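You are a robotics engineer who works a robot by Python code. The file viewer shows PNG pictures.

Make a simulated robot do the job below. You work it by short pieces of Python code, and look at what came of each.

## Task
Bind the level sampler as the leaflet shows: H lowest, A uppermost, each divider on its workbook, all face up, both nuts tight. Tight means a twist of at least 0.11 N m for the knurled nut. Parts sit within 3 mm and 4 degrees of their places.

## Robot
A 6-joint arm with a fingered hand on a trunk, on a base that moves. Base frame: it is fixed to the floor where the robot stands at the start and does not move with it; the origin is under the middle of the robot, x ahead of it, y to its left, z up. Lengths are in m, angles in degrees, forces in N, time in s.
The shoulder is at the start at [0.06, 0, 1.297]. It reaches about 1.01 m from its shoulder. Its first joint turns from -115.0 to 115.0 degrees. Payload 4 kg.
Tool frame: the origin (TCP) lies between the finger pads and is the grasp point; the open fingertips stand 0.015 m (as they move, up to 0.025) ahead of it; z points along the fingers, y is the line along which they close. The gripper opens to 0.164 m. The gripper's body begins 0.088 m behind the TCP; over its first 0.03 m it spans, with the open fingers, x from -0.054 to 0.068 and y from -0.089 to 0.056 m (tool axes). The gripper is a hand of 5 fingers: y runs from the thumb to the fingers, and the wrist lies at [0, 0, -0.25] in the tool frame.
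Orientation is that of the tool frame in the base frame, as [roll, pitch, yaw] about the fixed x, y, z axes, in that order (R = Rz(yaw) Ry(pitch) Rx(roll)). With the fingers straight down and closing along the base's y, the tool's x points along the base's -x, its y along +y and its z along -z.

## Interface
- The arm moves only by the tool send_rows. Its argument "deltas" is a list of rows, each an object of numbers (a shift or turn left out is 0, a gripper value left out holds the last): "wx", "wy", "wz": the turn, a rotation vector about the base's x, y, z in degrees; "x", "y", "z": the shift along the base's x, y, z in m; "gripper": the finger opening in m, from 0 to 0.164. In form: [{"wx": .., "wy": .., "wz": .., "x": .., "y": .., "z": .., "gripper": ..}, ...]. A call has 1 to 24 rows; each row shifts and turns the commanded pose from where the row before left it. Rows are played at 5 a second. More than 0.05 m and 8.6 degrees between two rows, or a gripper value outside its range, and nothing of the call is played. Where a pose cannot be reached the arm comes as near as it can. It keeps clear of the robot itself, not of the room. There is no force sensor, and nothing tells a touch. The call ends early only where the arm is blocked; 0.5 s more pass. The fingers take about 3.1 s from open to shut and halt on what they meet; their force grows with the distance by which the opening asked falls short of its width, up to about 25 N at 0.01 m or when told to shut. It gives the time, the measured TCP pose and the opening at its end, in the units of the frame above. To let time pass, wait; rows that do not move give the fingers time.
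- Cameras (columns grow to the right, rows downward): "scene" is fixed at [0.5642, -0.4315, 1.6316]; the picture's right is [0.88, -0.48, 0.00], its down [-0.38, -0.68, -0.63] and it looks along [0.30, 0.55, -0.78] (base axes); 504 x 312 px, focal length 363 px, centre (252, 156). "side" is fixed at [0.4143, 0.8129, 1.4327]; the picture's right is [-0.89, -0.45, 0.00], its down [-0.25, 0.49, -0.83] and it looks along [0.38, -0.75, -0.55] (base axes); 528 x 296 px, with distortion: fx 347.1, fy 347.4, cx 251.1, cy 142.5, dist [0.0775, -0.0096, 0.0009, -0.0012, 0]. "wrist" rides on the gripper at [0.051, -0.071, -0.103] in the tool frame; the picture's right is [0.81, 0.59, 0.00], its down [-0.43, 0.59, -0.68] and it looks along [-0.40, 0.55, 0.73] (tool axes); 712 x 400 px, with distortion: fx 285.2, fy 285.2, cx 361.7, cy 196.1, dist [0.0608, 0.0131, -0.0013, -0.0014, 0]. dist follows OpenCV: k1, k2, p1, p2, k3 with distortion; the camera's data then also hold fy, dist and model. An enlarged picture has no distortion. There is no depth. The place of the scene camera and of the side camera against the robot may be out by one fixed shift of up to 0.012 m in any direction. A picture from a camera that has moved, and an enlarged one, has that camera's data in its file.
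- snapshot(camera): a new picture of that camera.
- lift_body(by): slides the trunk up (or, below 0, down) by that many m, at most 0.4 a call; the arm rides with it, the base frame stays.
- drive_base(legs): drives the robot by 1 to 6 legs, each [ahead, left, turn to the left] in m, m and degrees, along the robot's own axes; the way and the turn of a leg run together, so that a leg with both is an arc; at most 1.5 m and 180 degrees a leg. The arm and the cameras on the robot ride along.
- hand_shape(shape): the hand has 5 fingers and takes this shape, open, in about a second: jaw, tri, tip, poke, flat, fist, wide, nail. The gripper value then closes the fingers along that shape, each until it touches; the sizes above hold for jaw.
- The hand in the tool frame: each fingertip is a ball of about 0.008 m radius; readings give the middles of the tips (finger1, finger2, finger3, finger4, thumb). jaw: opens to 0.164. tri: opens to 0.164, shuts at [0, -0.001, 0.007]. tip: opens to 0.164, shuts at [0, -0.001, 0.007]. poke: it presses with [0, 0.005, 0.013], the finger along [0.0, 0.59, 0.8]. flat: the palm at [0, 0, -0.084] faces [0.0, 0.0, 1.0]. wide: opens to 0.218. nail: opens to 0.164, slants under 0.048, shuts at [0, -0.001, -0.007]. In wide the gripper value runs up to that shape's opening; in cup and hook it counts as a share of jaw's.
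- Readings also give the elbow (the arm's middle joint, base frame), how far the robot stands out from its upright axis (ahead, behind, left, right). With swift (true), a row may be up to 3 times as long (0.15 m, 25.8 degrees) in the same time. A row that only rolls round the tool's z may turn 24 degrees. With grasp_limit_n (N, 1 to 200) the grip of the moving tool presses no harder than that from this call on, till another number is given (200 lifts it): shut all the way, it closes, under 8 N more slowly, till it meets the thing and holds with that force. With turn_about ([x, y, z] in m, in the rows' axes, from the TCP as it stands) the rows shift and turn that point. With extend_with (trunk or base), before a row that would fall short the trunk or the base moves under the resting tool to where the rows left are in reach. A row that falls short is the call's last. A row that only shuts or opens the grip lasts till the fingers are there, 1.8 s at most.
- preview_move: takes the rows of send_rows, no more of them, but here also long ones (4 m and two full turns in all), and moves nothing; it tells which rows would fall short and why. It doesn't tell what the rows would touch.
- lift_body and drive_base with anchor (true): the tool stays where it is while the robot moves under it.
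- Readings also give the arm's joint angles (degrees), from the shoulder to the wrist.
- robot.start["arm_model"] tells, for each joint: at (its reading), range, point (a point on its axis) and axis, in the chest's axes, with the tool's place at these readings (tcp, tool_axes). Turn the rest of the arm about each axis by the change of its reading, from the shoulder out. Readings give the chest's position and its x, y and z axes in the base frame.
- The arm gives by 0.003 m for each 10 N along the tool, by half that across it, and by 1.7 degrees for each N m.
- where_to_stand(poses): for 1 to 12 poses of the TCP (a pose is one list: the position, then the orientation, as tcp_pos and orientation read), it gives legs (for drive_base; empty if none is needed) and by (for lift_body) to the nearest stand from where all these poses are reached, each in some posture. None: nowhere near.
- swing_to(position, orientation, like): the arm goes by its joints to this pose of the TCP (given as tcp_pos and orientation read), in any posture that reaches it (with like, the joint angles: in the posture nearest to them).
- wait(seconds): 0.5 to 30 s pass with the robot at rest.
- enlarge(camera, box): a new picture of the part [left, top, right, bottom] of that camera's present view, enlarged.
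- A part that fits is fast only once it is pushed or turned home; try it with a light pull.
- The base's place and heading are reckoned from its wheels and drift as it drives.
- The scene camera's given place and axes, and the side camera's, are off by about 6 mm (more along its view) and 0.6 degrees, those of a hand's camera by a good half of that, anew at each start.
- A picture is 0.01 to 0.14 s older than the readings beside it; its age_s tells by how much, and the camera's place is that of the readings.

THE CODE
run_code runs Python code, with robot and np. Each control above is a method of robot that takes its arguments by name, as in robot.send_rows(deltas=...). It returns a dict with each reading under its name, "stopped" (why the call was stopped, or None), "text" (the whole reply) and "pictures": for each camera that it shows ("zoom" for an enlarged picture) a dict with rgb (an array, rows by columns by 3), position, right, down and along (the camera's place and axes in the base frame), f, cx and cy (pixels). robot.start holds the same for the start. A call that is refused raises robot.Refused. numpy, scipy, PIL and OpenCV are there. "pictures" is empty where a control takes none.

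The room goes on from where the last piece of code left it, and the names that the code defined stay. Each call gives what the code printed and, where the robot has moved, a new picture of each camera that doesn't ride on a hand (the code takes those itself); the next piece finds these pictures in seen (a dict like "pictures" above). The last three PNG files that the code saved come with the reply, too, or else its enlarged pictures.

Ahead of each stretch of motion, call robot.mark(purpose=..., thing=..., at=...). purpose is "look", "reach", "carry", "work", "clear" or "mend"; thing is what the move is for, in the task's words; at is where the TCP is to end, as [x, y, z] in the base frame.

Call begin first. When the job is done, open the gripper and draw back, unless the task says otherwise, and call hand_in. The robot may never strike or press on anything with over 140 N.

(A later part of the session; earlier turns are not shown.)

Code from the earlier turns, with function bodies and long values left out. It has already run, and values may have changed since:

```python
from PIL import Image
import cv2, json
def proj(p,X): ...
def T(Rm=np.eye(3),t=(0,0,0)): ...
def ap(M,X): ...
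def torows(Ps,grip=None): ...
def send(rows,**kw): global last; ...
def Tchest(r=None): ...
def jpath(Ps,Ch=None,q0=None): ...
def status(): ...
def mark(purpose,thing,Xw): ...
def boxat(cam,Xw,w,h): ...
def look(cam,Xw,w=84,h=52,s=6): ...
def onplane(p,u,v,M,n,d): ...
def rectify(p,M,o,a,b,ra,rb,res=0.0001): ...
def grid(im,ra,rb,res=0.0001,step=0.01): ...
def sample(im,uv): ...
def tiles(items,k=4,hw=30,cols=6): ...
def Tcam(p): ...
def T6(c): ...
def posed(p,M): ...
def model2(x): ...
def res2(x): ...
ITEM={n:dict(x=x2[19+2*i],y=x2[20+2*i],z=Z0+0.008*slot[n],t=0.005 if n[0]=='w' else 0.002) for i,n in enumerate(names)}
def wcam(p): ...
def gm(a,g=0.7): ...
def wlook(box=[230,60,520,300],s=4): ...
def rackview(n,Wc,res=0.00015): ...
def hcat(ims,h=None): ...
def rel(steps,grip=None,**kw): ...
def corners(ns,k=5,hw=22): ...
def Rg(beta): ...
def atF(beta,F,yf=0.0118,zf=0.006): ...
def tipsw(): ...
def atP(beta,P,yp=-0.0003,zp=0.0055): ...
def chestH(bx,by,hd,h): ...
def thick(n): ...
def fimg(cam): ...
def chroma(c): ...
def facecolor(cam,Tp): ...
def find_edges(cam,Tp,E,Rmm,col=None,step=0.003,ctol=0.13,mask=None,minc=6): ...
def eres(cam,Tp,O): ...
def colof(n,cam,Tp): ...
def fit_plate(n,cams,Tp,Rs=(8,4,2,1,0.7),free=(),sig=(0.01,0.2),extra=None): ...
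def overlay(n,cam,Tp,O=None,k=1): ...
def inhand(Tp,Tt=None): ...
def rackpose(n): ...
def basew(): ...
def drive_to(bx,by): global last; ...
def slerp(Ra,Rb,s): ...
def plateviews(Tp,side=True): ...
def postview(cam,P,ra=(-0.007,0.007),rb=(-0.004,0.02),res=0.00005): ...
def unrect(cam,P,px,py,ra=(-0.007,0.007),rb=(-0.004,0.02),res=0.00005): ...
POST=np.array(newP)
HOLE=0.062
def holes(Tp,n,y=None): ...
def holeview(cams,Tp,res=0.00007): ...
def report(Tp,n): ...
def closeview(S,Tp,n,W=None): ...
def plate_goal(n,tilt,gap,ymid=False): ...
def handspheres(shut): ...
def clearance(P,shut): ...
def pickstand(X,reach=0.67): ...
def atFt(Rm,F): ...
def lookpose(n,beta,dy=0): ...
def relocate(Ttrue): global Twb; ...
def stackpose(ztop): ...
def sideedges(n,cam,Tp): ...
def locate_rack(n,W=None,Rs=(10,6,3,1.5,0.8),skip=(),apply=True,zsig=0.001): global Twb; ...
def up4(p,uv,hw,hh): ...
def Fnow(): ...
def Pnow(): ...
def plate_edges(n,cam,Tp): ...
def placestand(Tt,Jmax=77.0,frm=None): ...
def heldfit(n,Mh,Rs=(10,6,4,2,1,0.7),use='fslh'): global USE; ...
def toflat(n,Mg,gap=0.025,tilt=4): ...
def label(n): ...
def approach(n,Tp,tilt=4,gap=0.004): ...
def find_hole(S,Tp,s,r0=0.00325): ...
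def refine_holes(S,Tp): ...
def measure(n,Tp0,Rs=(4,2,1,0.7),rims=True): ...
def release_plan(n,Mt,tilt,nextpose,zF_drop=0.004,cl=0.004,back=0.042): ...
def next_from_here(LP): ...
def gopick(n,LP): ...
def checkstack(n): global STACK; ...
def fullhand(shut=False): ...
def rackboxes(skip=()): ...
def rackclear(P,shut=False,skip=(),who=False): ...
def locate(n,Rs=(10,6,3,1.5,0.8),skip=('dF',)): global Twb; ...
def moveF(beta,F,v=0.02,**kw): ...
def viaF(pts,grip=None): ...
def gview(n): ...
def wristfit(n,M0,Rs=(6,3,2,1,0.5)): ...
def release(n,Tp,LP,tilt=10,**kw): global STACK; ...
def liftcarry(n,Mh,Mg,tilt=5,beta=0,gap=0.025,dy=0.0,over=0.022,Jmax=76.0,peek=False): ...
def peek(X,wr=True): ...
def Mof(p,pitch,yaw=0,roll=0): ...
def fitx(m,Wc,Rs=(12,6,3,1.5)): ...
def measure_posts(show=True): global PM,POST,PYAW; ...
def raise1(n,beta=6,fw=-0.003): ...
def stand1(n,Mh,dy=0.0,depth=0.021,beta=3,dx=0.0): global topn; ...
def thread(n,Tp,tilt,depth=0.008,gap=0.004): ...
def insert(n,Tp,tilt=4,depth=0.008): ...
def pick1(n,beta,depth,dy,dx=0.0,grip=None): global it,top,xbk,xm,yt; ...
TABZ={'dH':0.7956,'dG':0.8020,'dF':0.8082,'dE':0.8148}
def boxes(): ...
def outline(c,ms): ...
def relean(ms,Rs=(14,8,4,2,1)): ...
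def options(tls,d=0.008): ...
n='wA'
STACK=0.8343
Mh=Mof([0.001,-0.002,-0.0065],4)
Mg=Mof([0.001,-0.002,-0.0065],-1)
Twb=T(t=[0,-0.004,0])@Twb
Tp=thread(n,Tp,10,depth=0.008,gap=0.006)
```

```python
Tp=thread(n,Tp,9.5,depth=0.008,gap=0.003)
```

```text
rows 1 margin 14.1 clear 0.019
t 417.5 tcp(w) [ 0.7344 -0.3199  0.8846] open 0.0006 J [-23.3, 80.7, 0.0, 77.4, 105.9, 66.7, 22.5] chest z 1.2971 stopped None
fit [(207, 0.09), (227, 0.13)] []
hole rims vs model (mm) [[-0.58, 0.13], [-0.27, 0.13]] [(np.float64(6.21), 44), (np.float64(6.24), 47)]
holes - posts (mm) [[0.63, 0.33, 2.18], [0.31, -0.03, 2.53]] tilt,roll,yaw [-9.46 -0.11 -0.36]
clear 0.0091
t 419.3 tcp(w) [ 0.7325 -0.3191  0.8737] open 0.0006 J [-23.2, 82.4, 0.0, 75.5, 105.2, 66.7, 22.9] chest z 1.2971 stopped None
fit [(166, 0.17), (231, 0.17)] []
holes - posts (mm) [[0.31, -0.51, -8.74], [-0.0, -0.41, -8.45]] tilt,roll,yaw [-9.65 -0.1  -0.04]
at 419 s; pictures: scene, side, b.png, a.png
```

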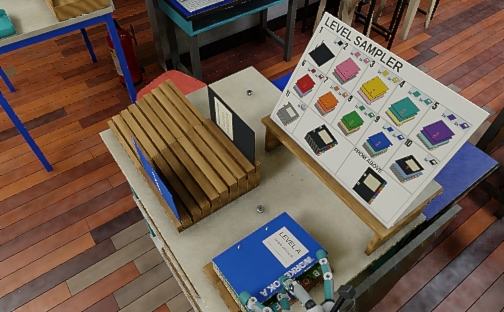

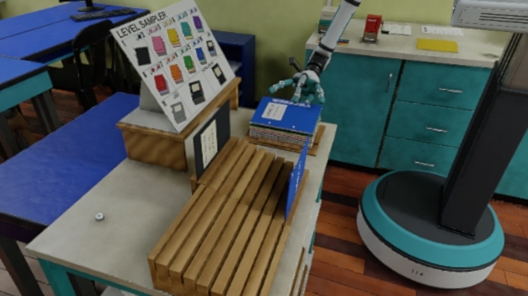

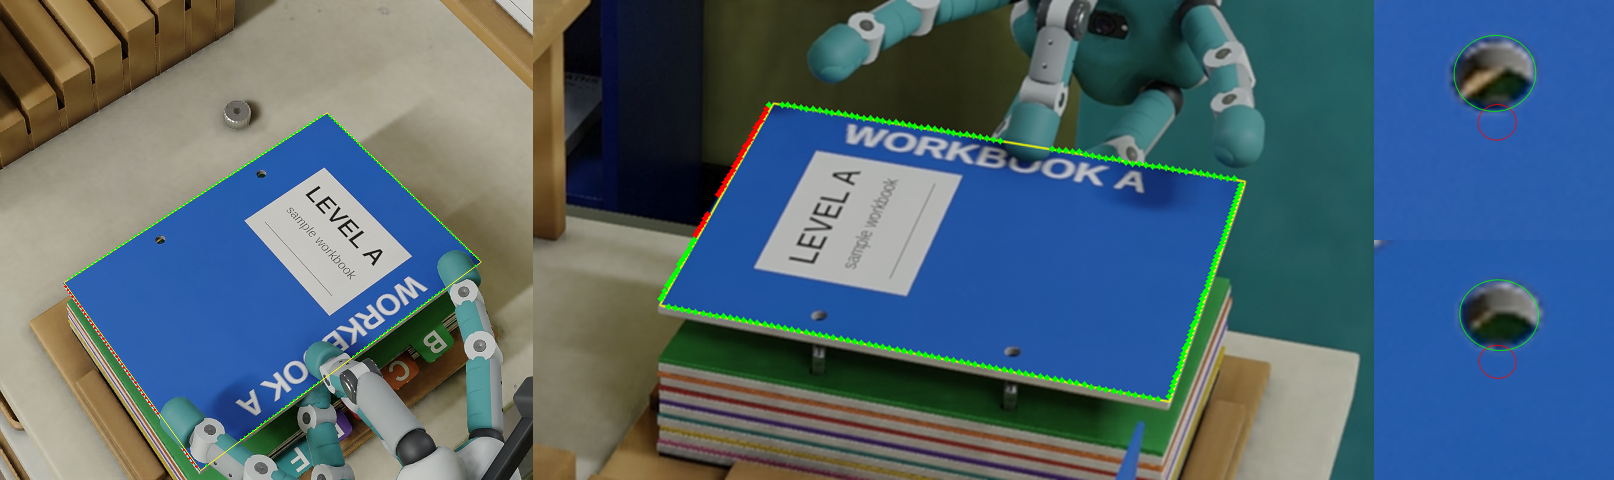

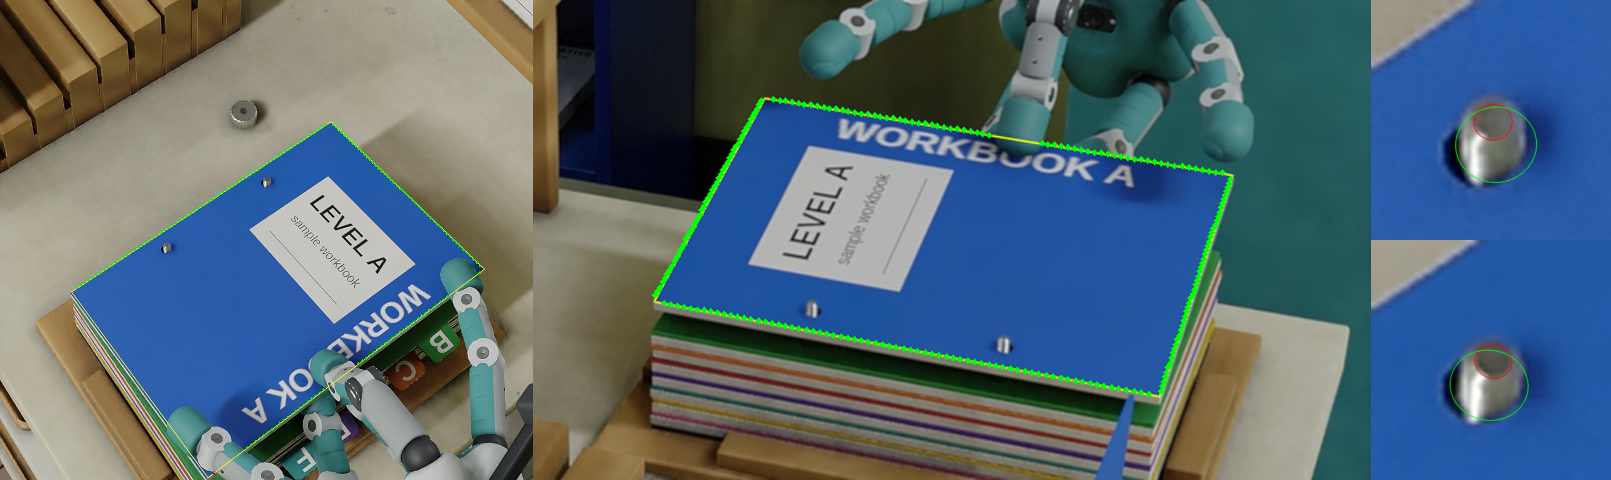

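```python
LP=lookpose('dA',8,-0.001); release(n,Tp,LP)
prev=n; n='dA'; gopick(n,LP); checkstack(prev); SLR=9; Wc=locate(n,Rs=(16,10,6,3,1.5,0.8),skip=()); fitx(n,Wc,Rs=(4,2,1.5)); print(Twb[2,3])
```

```text
release: hole gap, tilt [-0.01 10.  ] tcp [ 0.7323 -0.3189  0.8731] drop 0.006 rows 1 21 clear [0.0042 0.0036 0.0077 0.0128 0.0215 0.0319 0.0462] joints [ 0.   14.36  8.25]
min J4 75.0 rack clear 0.09 on the drive 0.04
t 421.0 tcp(w) [ 0.7344 -0.3201  0.8754] open 0.0153 J [-23.3, 82.5, 0.0, 75.3, 105.3, 66.8, 22.9] chest z 1.2971 stopped None
planned [ 0.7323 -0.3189  0.8731]
t 425.7 tcp(w) [ 0.5971 -0.2439  0.992 ] open 0.0151 J [-57.8, 48.1, 0.0, 87.7, -9.3, 39.4, 57.8] chest z 1.2962 stopped None
drive [-0.0107  0.3089] -> [ 0.1516 -0.4001] [0.1867, -0.3877, -2.3] None
t 428.3 tcp(w) [0.6262 0.0614 0.9923] open 0.0151 J [-57.6, 48.0, 0.0, 87.7, -9.1, 39.3, 57.6] chest z 1.2975 stopped None
tip 0.69 [-0.15 -1.6   0.  ]; tip 0.87 [ 0.05 -1.5   0.  ]; [ 0.7417 -0.1951  0.8554] -0.03 0.0803
fit [(224, 0.37), (144, 0.72)] []
top of wA at 0.8391 expected 0.8384
holes - posts (mm) [[-0.25, -0.07, -20.16], [-0.56, -0.47, -19.62]] tilt,roll,yaw [ 0.41 -0.27 -0.31]
hand is really at (mm) [-5.  -6.1  0.8] turn [ 0.02 -0.04 -0.16] {'dA': (46, np.float64(0.0)), 'cov': (51, np.float64(-0.0))}
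dA x 0.6267 -> 0.6267 46 of 47
0.000782143212154068
at 428 s; pictures: scene, side, b.png, c.png, a.png
```

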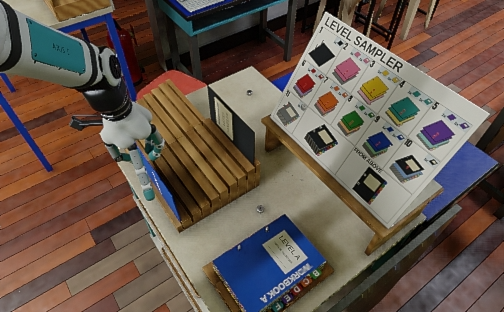

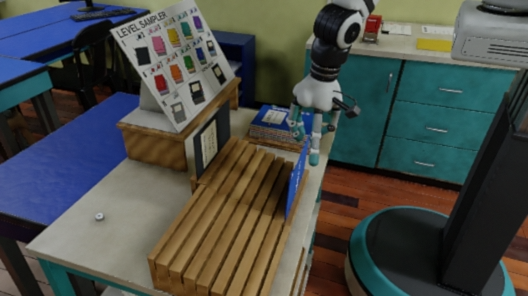

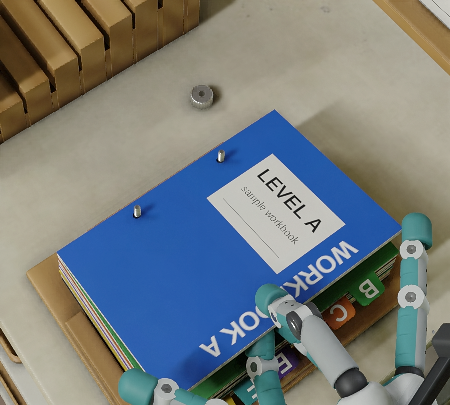

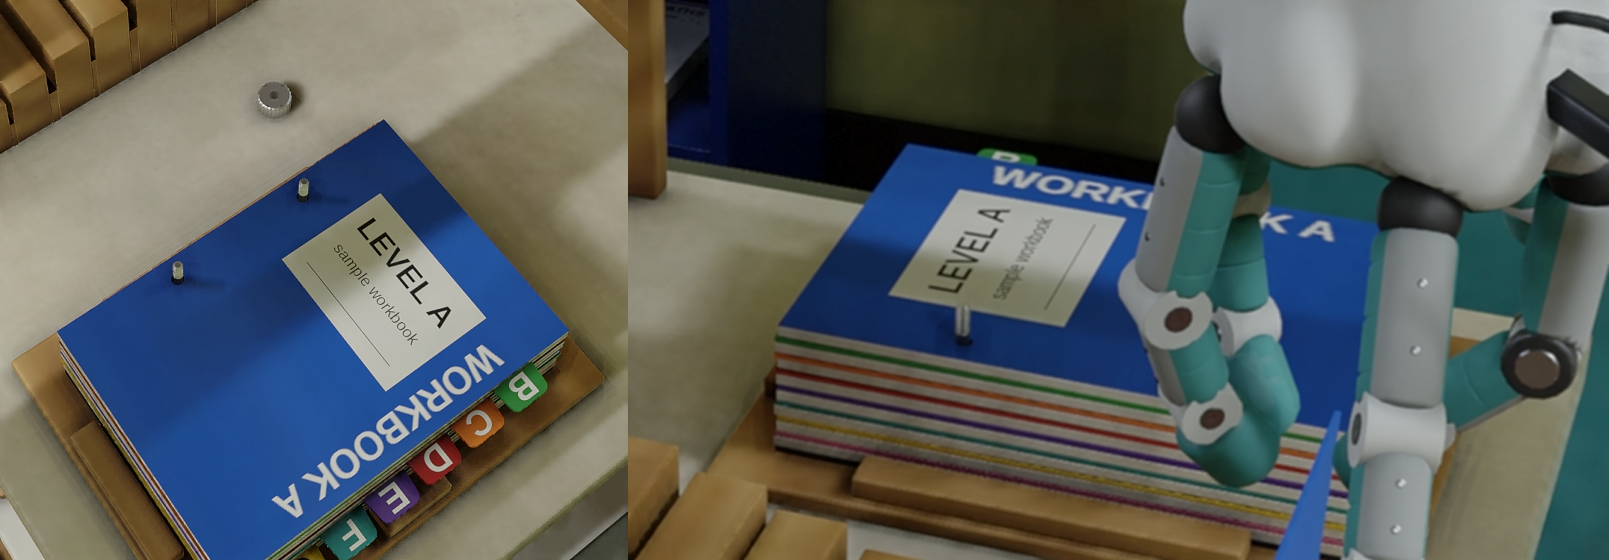

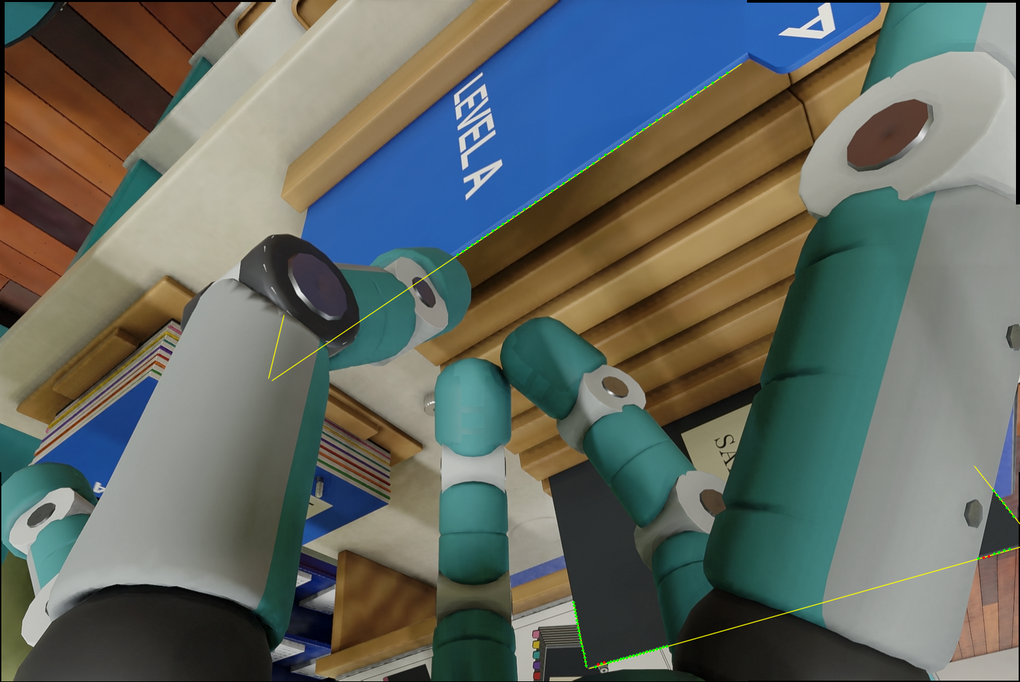

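```python
STACK=0.8389
pick1(n,8,0.0075,-0.001,dx=0.001,grip=0.020)
```

```text
t 429.8 tcp(w) [0.6293 0.0663 0.9327] open 0.0206 J [-57.7, 56.4, 0.0, 82.4, -9.7, 36.4, 57.9] chest z 1.2971 stopped None
[[-0.0356  0.1147  0.0033]
 [ 0.0166  0.0123 -0.0059]
 [ 0.0172 -0.0078 -0.0071]
 [-0.0366 -0.1111  0.0042]
 [-0.015   0.0019 -0.011 ]]
at 430 s; pictures: scene, side, a.png
```

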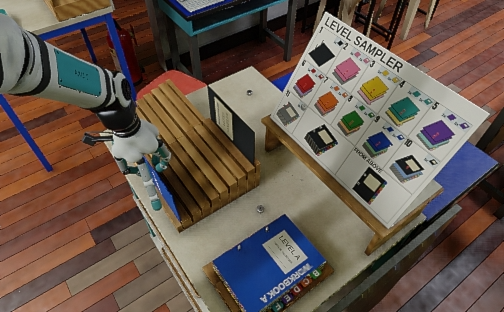

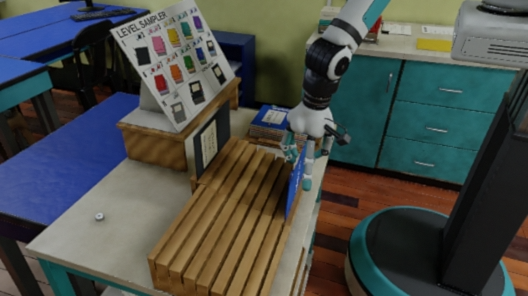

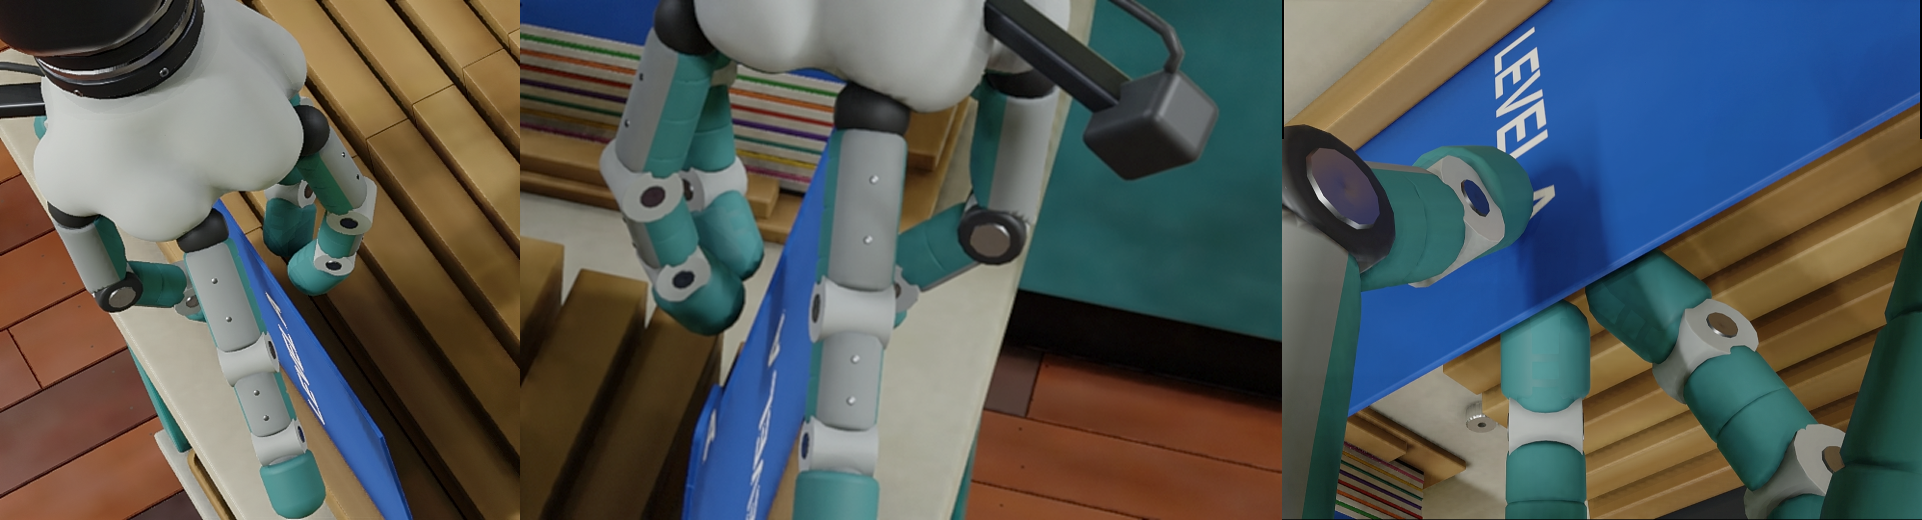

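```python
rel([(0,-0.001,-0.0005),(0,0,0),(0,0,0),(0,0,0)],grip=0.0); status(); Twb[2,3]=0
Mh=Mof([0.0,0.001,-0.003],10); Mg=Mof([0.0,0.002,-0.003],10)
Tp=liftcarry(n,Mh,Mg,tilt=9,beta=9,gap=0.026)
```

```text
t 431.1 tcp(w) [0.6279 0.0636 0.9326] open 0.0 J [-57.6, 56.3, 0.0, 82.6, -9.7, 36.3, 57.9] chest z 1.297 stopped None
stand (np.float64(0.15518233682615068), 0.15, np.float64(-0.56), array([-8., 79., 80., 84., 72., 22.]))
lift 0.153 rows 8 margin 32.7
t 433.1 tcp(w) [0.6279 0.0633 1.0836] open 0.0 J [-58.1, 40.2, 0.0, 86.2, -9.4, 48.0, 56.6] chest z 1.2971 stopped None
drive [ 0.0243 -0.1533] -> [ 0.1487 -0.5535] [0.203, -0.5355, -2.3] None
swing rows 18 err 0.0 margin 8.6 plate: lowest 0.881 max x 0.847 max y 0.014
t 438.8 tcp(w) [ 0.7414 -0.3257  0.9032] open 0.0001 J [-7.4, 74.8, 0.0, 84.5, 83.2, 72.2, 21.8] chest z 1.2967 stopped None
[[0.095, -0.0296, 0.0033], [0.006, 0.0057, 0.007], [-0.0054, 0.0062, 0.0065], [-0.0884, -0.0293, 0.005], [0.0, -0.0051, 0.0055]]
fit [(195, 0.28), (217, 0.55)] []
hole rims vs model (mm) [[-0.47, -0.0], [-0.25, -0.27]] [(np.float64(6.69), 45), (np.float64(6.43), 42)]
holes - posts (mm) [[-4.26, -5.23, 21.31], [-4.58, -4.35, 20.96]] tilt,roll,yaw [-11.22   0.3    0.64]
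in hand: fore-edge middle [-0.0024  0.0011 -0.0073] turn xyz [ 7.78 -0.74  0.07]
at 439 s; pictures: scene, side, a.png
```

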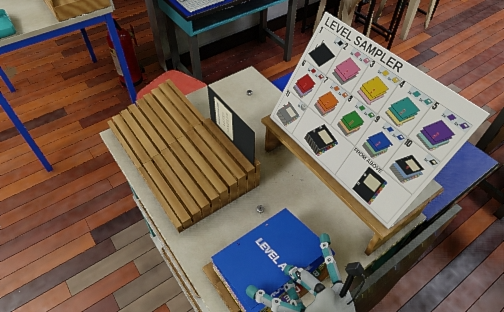

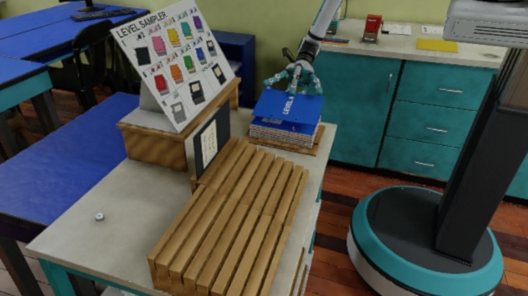

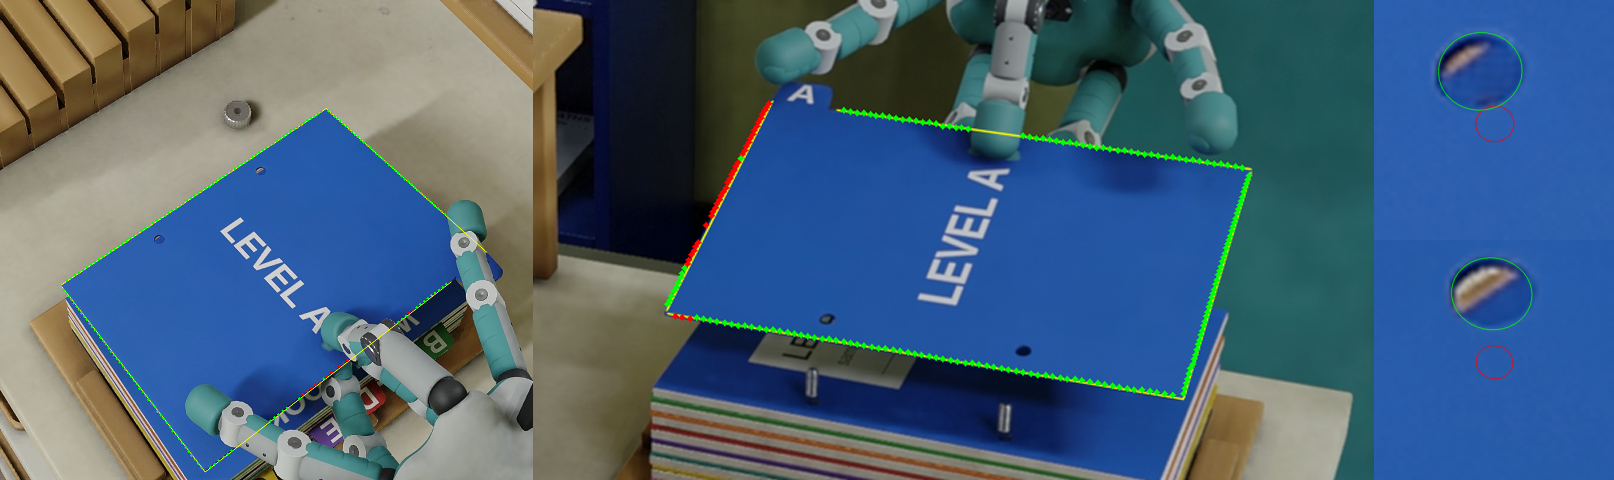

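```python
options((10,11,12,13),0.008)
Tp=thread(n,Tp,11.5,depth=0.008)
```

```text
10 [-7.6 80.9 78.8 84.7 73.  20.9] 0.0021 -0.0011
11 [-7.8 79.9 79.8 84.5 72.  21. ] 0.0045 0.0012
12 [-8.  79.  80.7 84.3 71.  21.2] 0.0068 0.0034
13 [-8.2 78.  81.6 84.1 70.  21.4] 0.0092 0.0058
rows 2 margin 8.7 clear 0.0175
t 439.6 tcp(w) [ 0.7443 -0.3211  0.8875] open 0.0001 J [-8.0, 77.0, 0.0, 82.6, 84.2, 71.4, 21.1] chest z 1.2967 stopped None
fit [(197, 0.31), (220, 0.61)] []
hole rims vs model (mm) [[-0.33, 0.05], [-0.18, -0.12]] [(np.float64(6.23), 44), (np.float64(6.27), 42)]
holes - posts (mm) [[-1.88, -0.51, 2.87], [-2.19, -0.1, 3.11]] tilt,roll,yaw [-11.81  -0.09   0.26]
clear 0.0068
t 441.1 tcp(w) [ 0.7448 -0.3198  0.8752] open 0.0001 J [-8.0, 79.2, 0.0, 80.6, 84.8, 71.7, 21.1] chest z 1.2967 stopped None
fit [(197, 0.29), (220, 0.39)] []
holes - posts (mm) [[1.2, 0.33, -7.24], [0.89, 0.37, -7.6]] tilt,roll,yaw [-11.17   0.37   0.04]
at 441 s; pictures: scene, side, b.png, a.png
```

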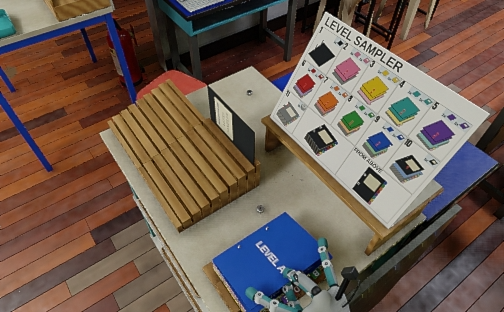

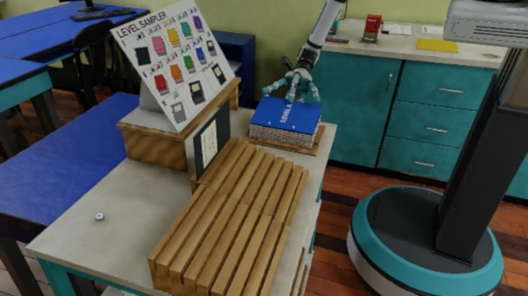

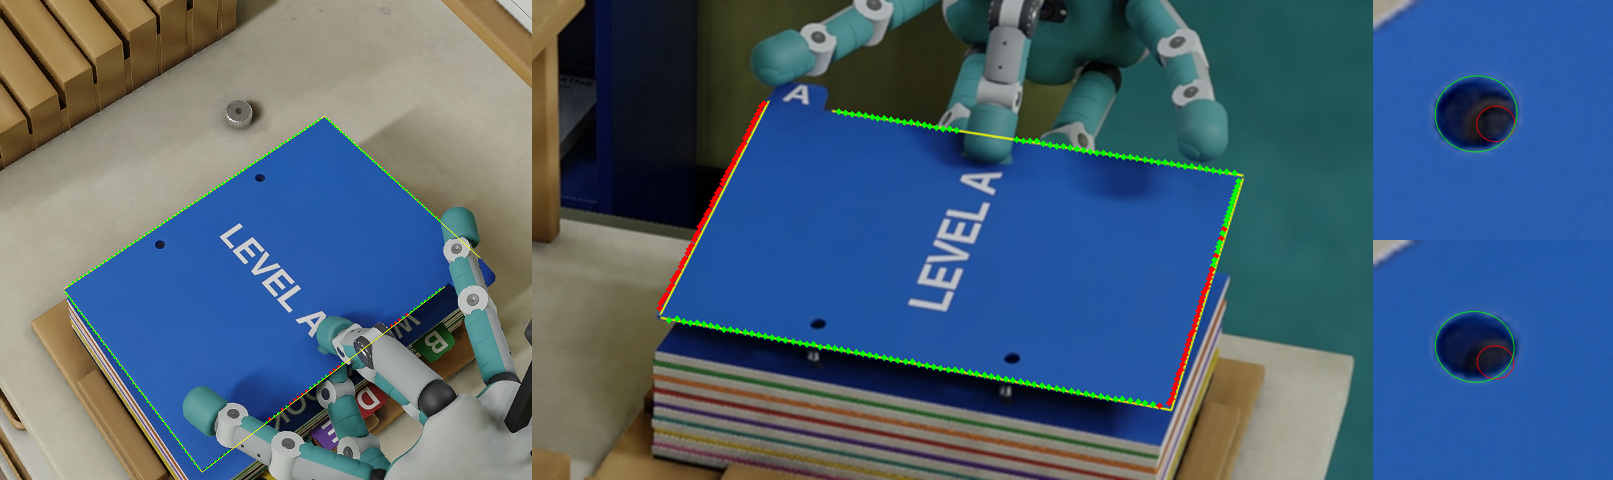

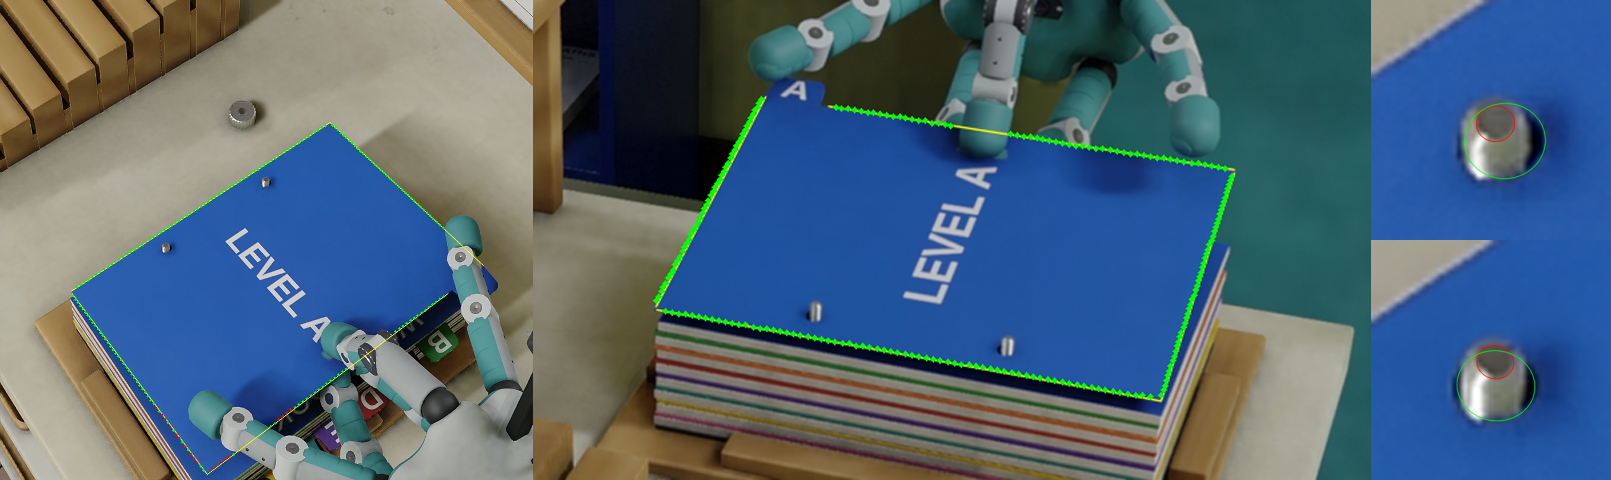

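```python
LP=lookpose('cov',6,-0.001); release(n,Tp,LP,tilt=12.5,cl=0.003); TABZ['dA']=STACK
prev=n; n='cov'; gopick(n,LP); checkstack(prev); Wc=locate(n,Rs=(16,10,6,3,1.5,0.8),skip=()); print(Twb[2,3])
v=ITEM[n]; print(rackclear(atP(6,[v['x']+v['t']/2,v['y']-0.001,v['z']-0.009]),False,(n,),who=True))
```

```text
release: hole gap, tilt [-0.0099 12.5   ] tcp [ 0.7435 -0.3196  0.8757] drop 0.012 rows 2 19 clear [0.0032 0.0032 0.0048 0.0154 0.0268 0.0409 0.059 ] joints [0.   9.31 6.16]
min J4 76.0 rack clear 0.079 on the drive 0.039
t 443.0 tcp(w) [ 0.7443 -0.3194  0.8764] open 0.0168 J [-8.2, 78.2, 0.0, 81.9, 84.8, 70.3, 20.5] chest z 1.2967 stopped None
planned [ 0.7435 -0.3196  0.8757]
t 447.2 tcp(w) [ 0.8129 -0.2706  1.0538] open 0.0169 J [-33.9, 48.2, 0.0, 76.6, -3.1, 49.6, 28.6] chest z 1.297 stopped None
drive [-0.0023  0.3376] -> [ 0.1942 -0.2246] [0.2197, -0.2038, -2.3] None
t 450.0 tcp(w) [0.8544 0.0587 1.0534] open 0.0169 J [-34.0, 48.3, 0.0, 76.5, -3.1, 49.6, 28.7] chest z 1.2955 stopped None
tip 0.63 [-0.15 -1.55  0.  ]; tip 0.64 [ 0.05 -1.45  0.  ]; [ 0.7417 -0.195   0.8554] -0.03 0.0803
fit [(197, 0.49), (226, 0.29)] []
top of dA at 0.8409 expected 0.8405
holes - posts (mm) [[0.32, -0.41, -16.06], [0.01, -0.57, -15.69]] tilt,roll,yaw [ 0.15 -0.15 -0.14]
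hand is really at (mm) [-0.2 -0.  -0. ] turn [-0.    0.    0.25] {'cov': (60, np.float64(0.0))}
-7.166653332344755e-08
(np.float64(0.0893), array([1.17 , 0.07 , 0.925]), array([-0.018,  0.025, -0.006,  0.012]))
at 450 s; pictures: scene, side, b.png, c.png, a.png
```

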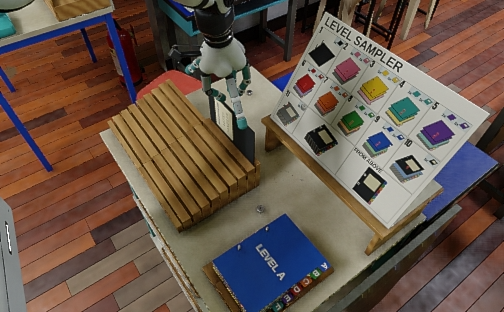

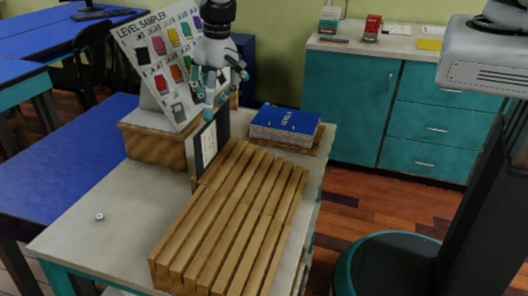

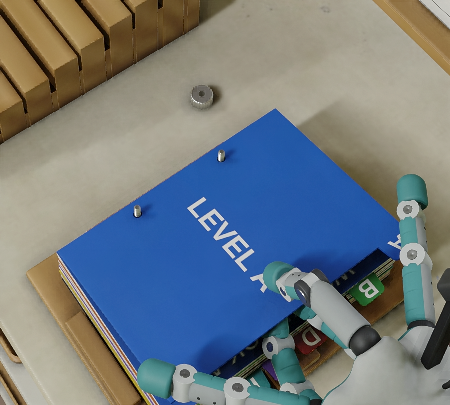

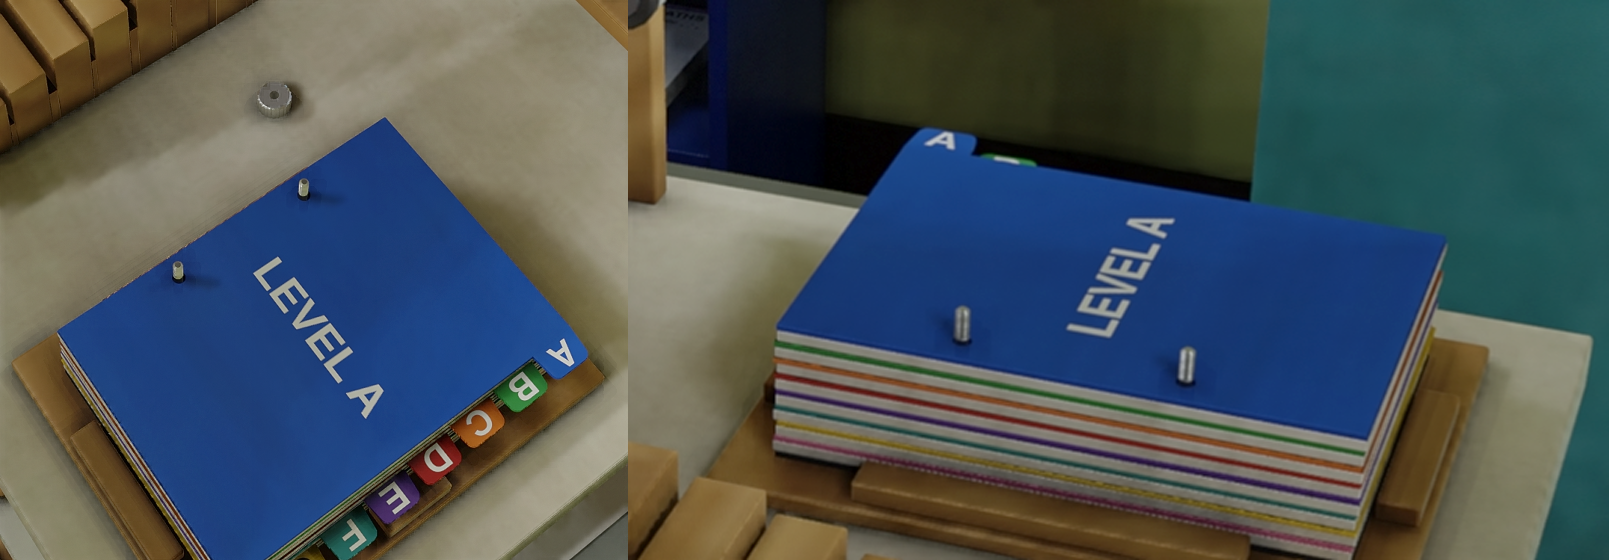

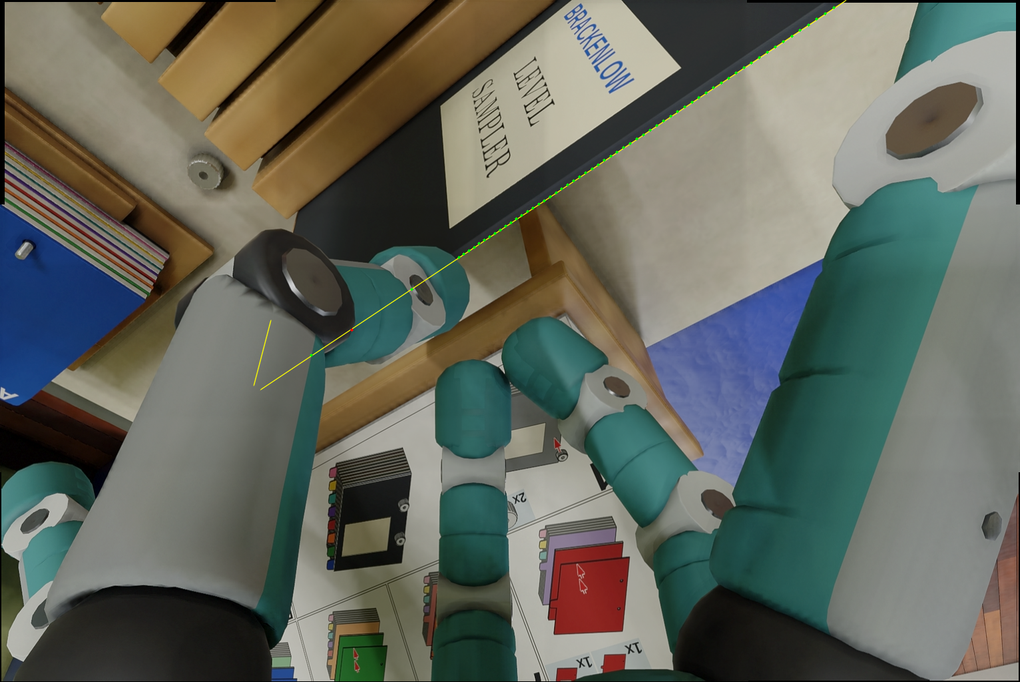

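```python
STACK=0.8407; TABZ['dA']=STACK
W=wlook([110,50,270,160],6); S=look('scene',[0.82,-0.112,0.79],40,40)
def topview(c,X,half=0.02,res=0.0001,step=0.005,g=0.8):
    r=(-half,half); return grid(gm(rectify(c,np.eye(4),X,[1,0,0],[0,-1,0],r,r,res),g),r,r,res,step)
Image.fromarray(np.hstack([topview(W,POST[1]),topview(W,[0.82,-0.112,0.79]),topview(S,[0.82,-0.112,0.79])])).save('a.png')
```

```text
at 450 s; pictures: a.png
```

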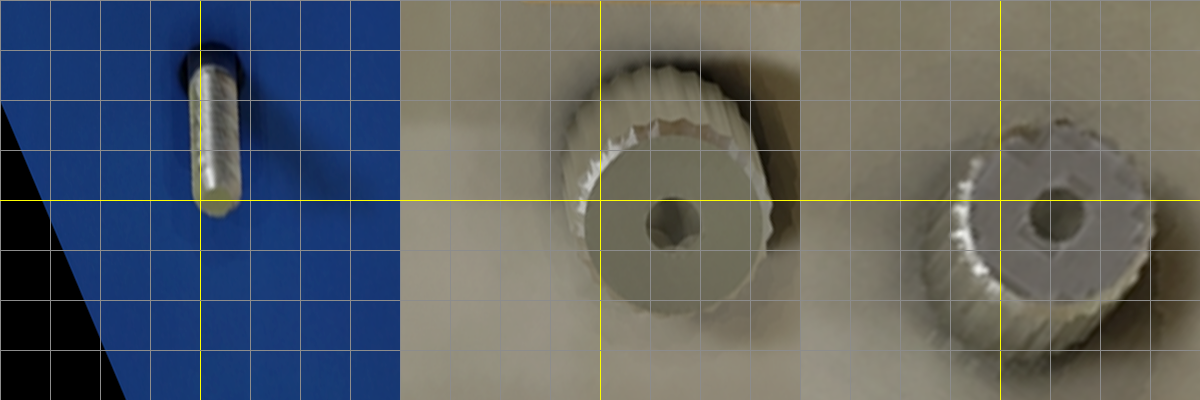

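```python
NUT1=np.array([0.8257,-0.1135,0.790]); Twb=T(t=[0,0.0004,0])@Twb
pick1(n,6,0.009,-0.0005,dx=0.0,grip=0.021)
```

```text
t 451.4 tcp(w) [0.8565 0.0659 0.9953] open 0.022 J [-34.4, 54.5, 0.0, 74.6, -3.4, 45.4, 29.5] chest z 1.2955 stopped None
[[-0.0366  0.1126  0.0032]
 [ 0.0155  0.0115 -0.008 ]
 [ 0.0162 -0.0098 -0.0083]
 [-0.0368 -0.1122  0.0036]
 [-0.0173  0.0003 -0.0116]]
at 451 s; pictures: scene, side, a.png
```

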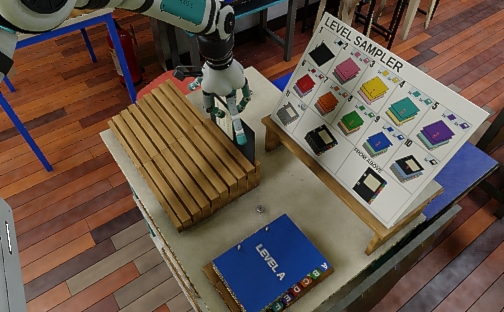

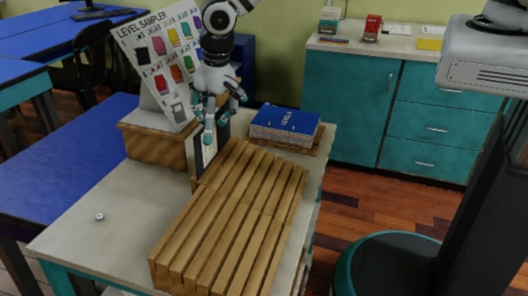

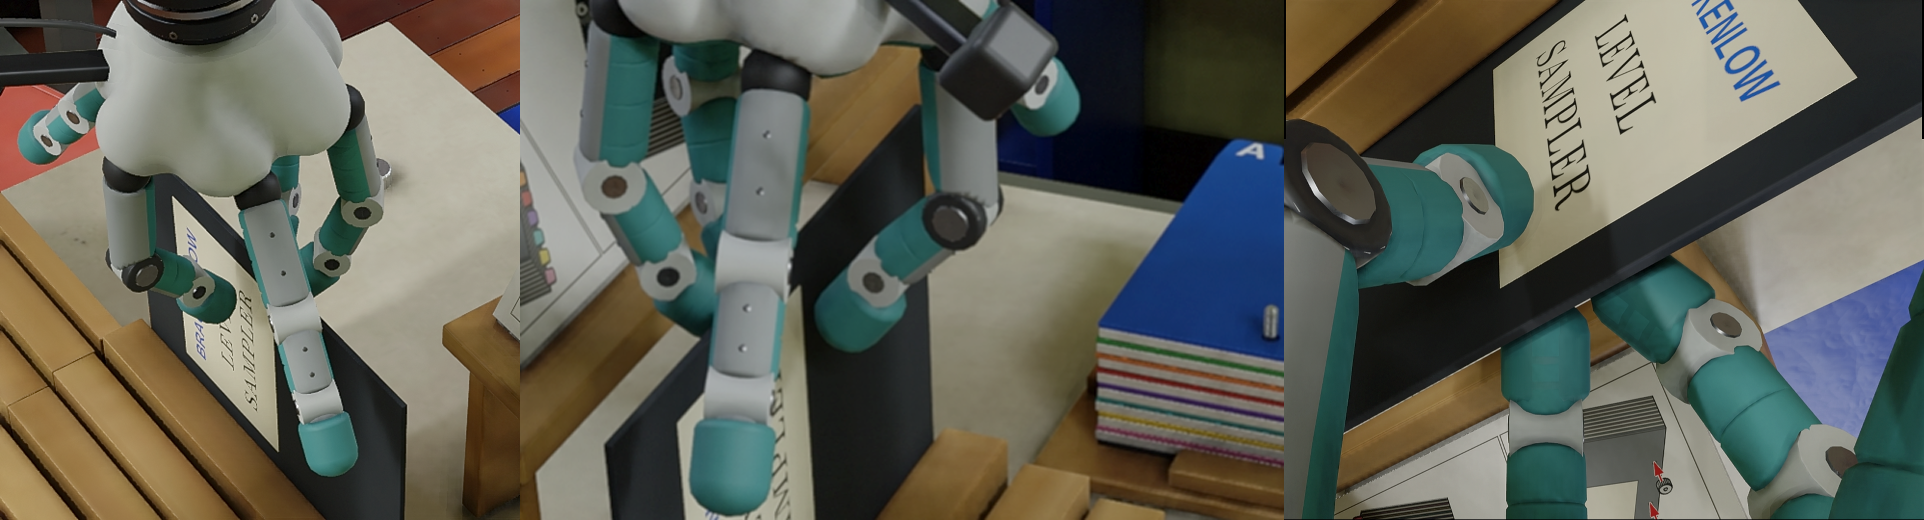

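```python
rel([(0,-0.0005,-0.0005),(0,0,0),(0,0,0),(0,0,0)],grip=0.0); status(); Twb[2,3]=0
Mh=Mof([0.0,-0.001,-0.004],7); Mg=Mof([0.0,-0.001,-0.004],4)
Tp=liftcarry(n,Mh,Mg,tilt=11,beta=7,gap=0.030)
```

```text
t 453.6 tcp(w) [0.8561 0.0659 0.9953] open 0.0006 J [-34.4, 54.4, 0.0, 74.8, -3.4, 45.2, 29.5] chest z 1.2955 stopped None
stand (np.float64(0.3331109334522591), 0.19, np.float64(-0.56), array([-7., 79., 87., 86., 75., 15.]))
lift 0.089 rows 6 margin 28.9
t 455.2 tcp(w) [0.8559 0.064  1.0839] open 0.0005 J [-34.7, 45.9, 0.0, 75.9, -4.2, 52.1, 29.9] chest z 1.2955 stopped None
drive [ 0.0356 -0.3312] -> [ 0.1874 -0.5641] [0.2397, -0.5404, -2.1] None
swing rows 19 err 0.0 margin 5.6 plate: lowest 0.886 max x 0.861 max y -0.152
t 461.9 tcp(w) [ 0.7419 -0.3251  0.9119] open 0.0006 J [-7.7, 73.5, 0.0, 91.3, 86.8, 75.2, 15.6] chest z 1.2965 stopped None
[[0.0927, -0.0296, 0.0039], [0.0047, 0.006, 0.0081], [-0.0048, 0.0057, 0.0074], [-0.0891, -0.0294, 0.0054], [-0.0003, -0.0058, 0.0057]]
fit [(216, 0.11), (211, 0.23)] []
hole rims vs model (mm) [[-0.81, -0.8], [-0.72, -0.8]] [(np.float64(5.26), 31), (np.float64(5.21), 28)]
holes - posts (mm) [[-10.18, 1.94, 30.28], [-10.52, 4.04, 30.84]] tilt,roll,yaw [-10.02  -0.42   1.45]
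in hand: fore-edge middle [-0.0072 -0.0005 -0.0005] turn xyz [ 5.18 -1.68 -0.77]
at 462 s; pictures: scene, side, a.png
```

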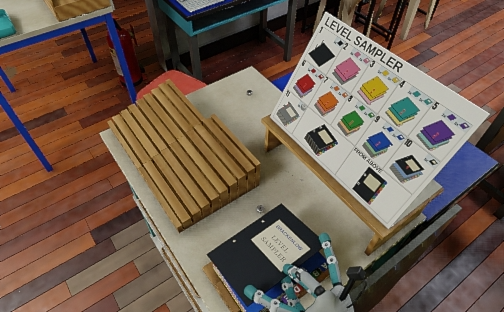

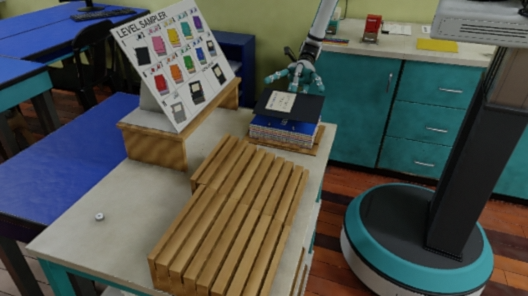

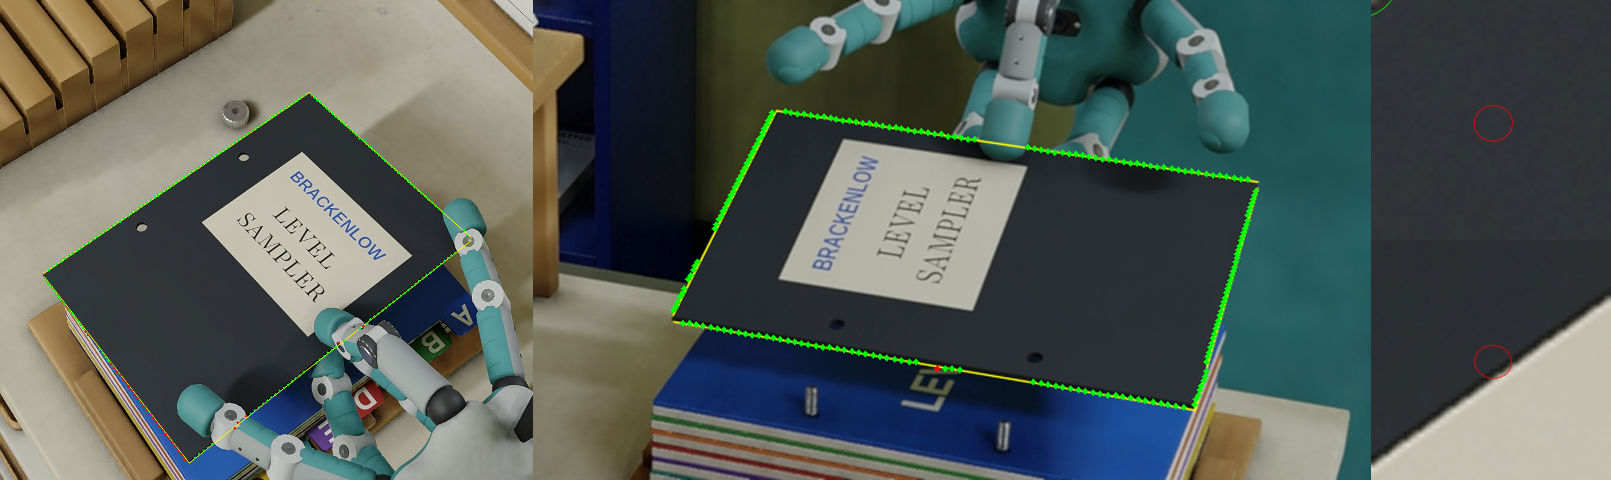

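```python
def holeview(S,Tp,n):
    ims=[]; t=np.linspace(0,2*np.pi,60)
    for k,a in enumerate((-0.04,0.04)):
        c=ap(Tp,[a,0,HOLE]); uv=proj(S,c); o=np.round(uv-24).astype(int); z=10
        im=cv2.resize(gm(S['rgb'],0.6)[o[1]:o[1]+48,o[0]:o[0]+48],None,fx=z,fy=z,interpolation=cv2.INTER_CUBIC)
        for y,col in ((0,(0,255,0)),(thick(n),(255,255,0))):
            q=proj(S,ap(Tp,np.c_[a+0.00322*np.cos(t),y+0*t,HOLE+0.00322*np.sin(t)])); cv2.polylines(im,[((q-o+0.5)*z).astype(np.int32)],True,col,1)
        q=proj(S,POST[k]+np.c_[0.0014*np.cos(t),0.0014*np.sin(t),0*t]); cv2.polylines(im,[((q-o+0.5)*z).astype(np.int32)],True,(255,0,0),1); ims.append(im)
    return np.hstack(ims)
def measure_c(Tp0,Rs=(4,2,1,0.7)):
    Tp,S,D=measure('cov',Tp0,Rs=Rs,rims=False); Tp=Tp@T(t=[-0.00035,0,0.00005]); Image.fromarray(holeview(S,Tp,'cov')).save('c.png'); report(Tp,'cov'); return Tp
Tp=measure_c(Tp); options((11,12,13,14),0.007)
```

```text
fit [(217, 0.12), (211, 0.21)] []
holes - posts (mm) [[-9.39, 2.77, 30.09], [-9.73, 4.86, 30.65]] tilt,roll,yaw [-10.03  -0.42   1.44]
holes - posts (mm) [[-9.75, 2.81, 30.08], [-10.09, 4.9, 30.64]] tilt,roll,yaw [-10.03  -0.42   1.44]
11 [-7.5 78.8 86.3 87.7 73.9 15.9] 0.0077 0.0051
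12 [-7.7 77.7 87.2 87.6 72.8 16. ] 0.0099 0.0071
13 [-7.9 76.7 88.1 87.5 71.8 16.2] 0.0121 0.0092
14 [-8.1 75.7 89.  87.4 70.8 16.4] 0.0143 0.0113
at 462 s; pictures: a.png, c.png
```

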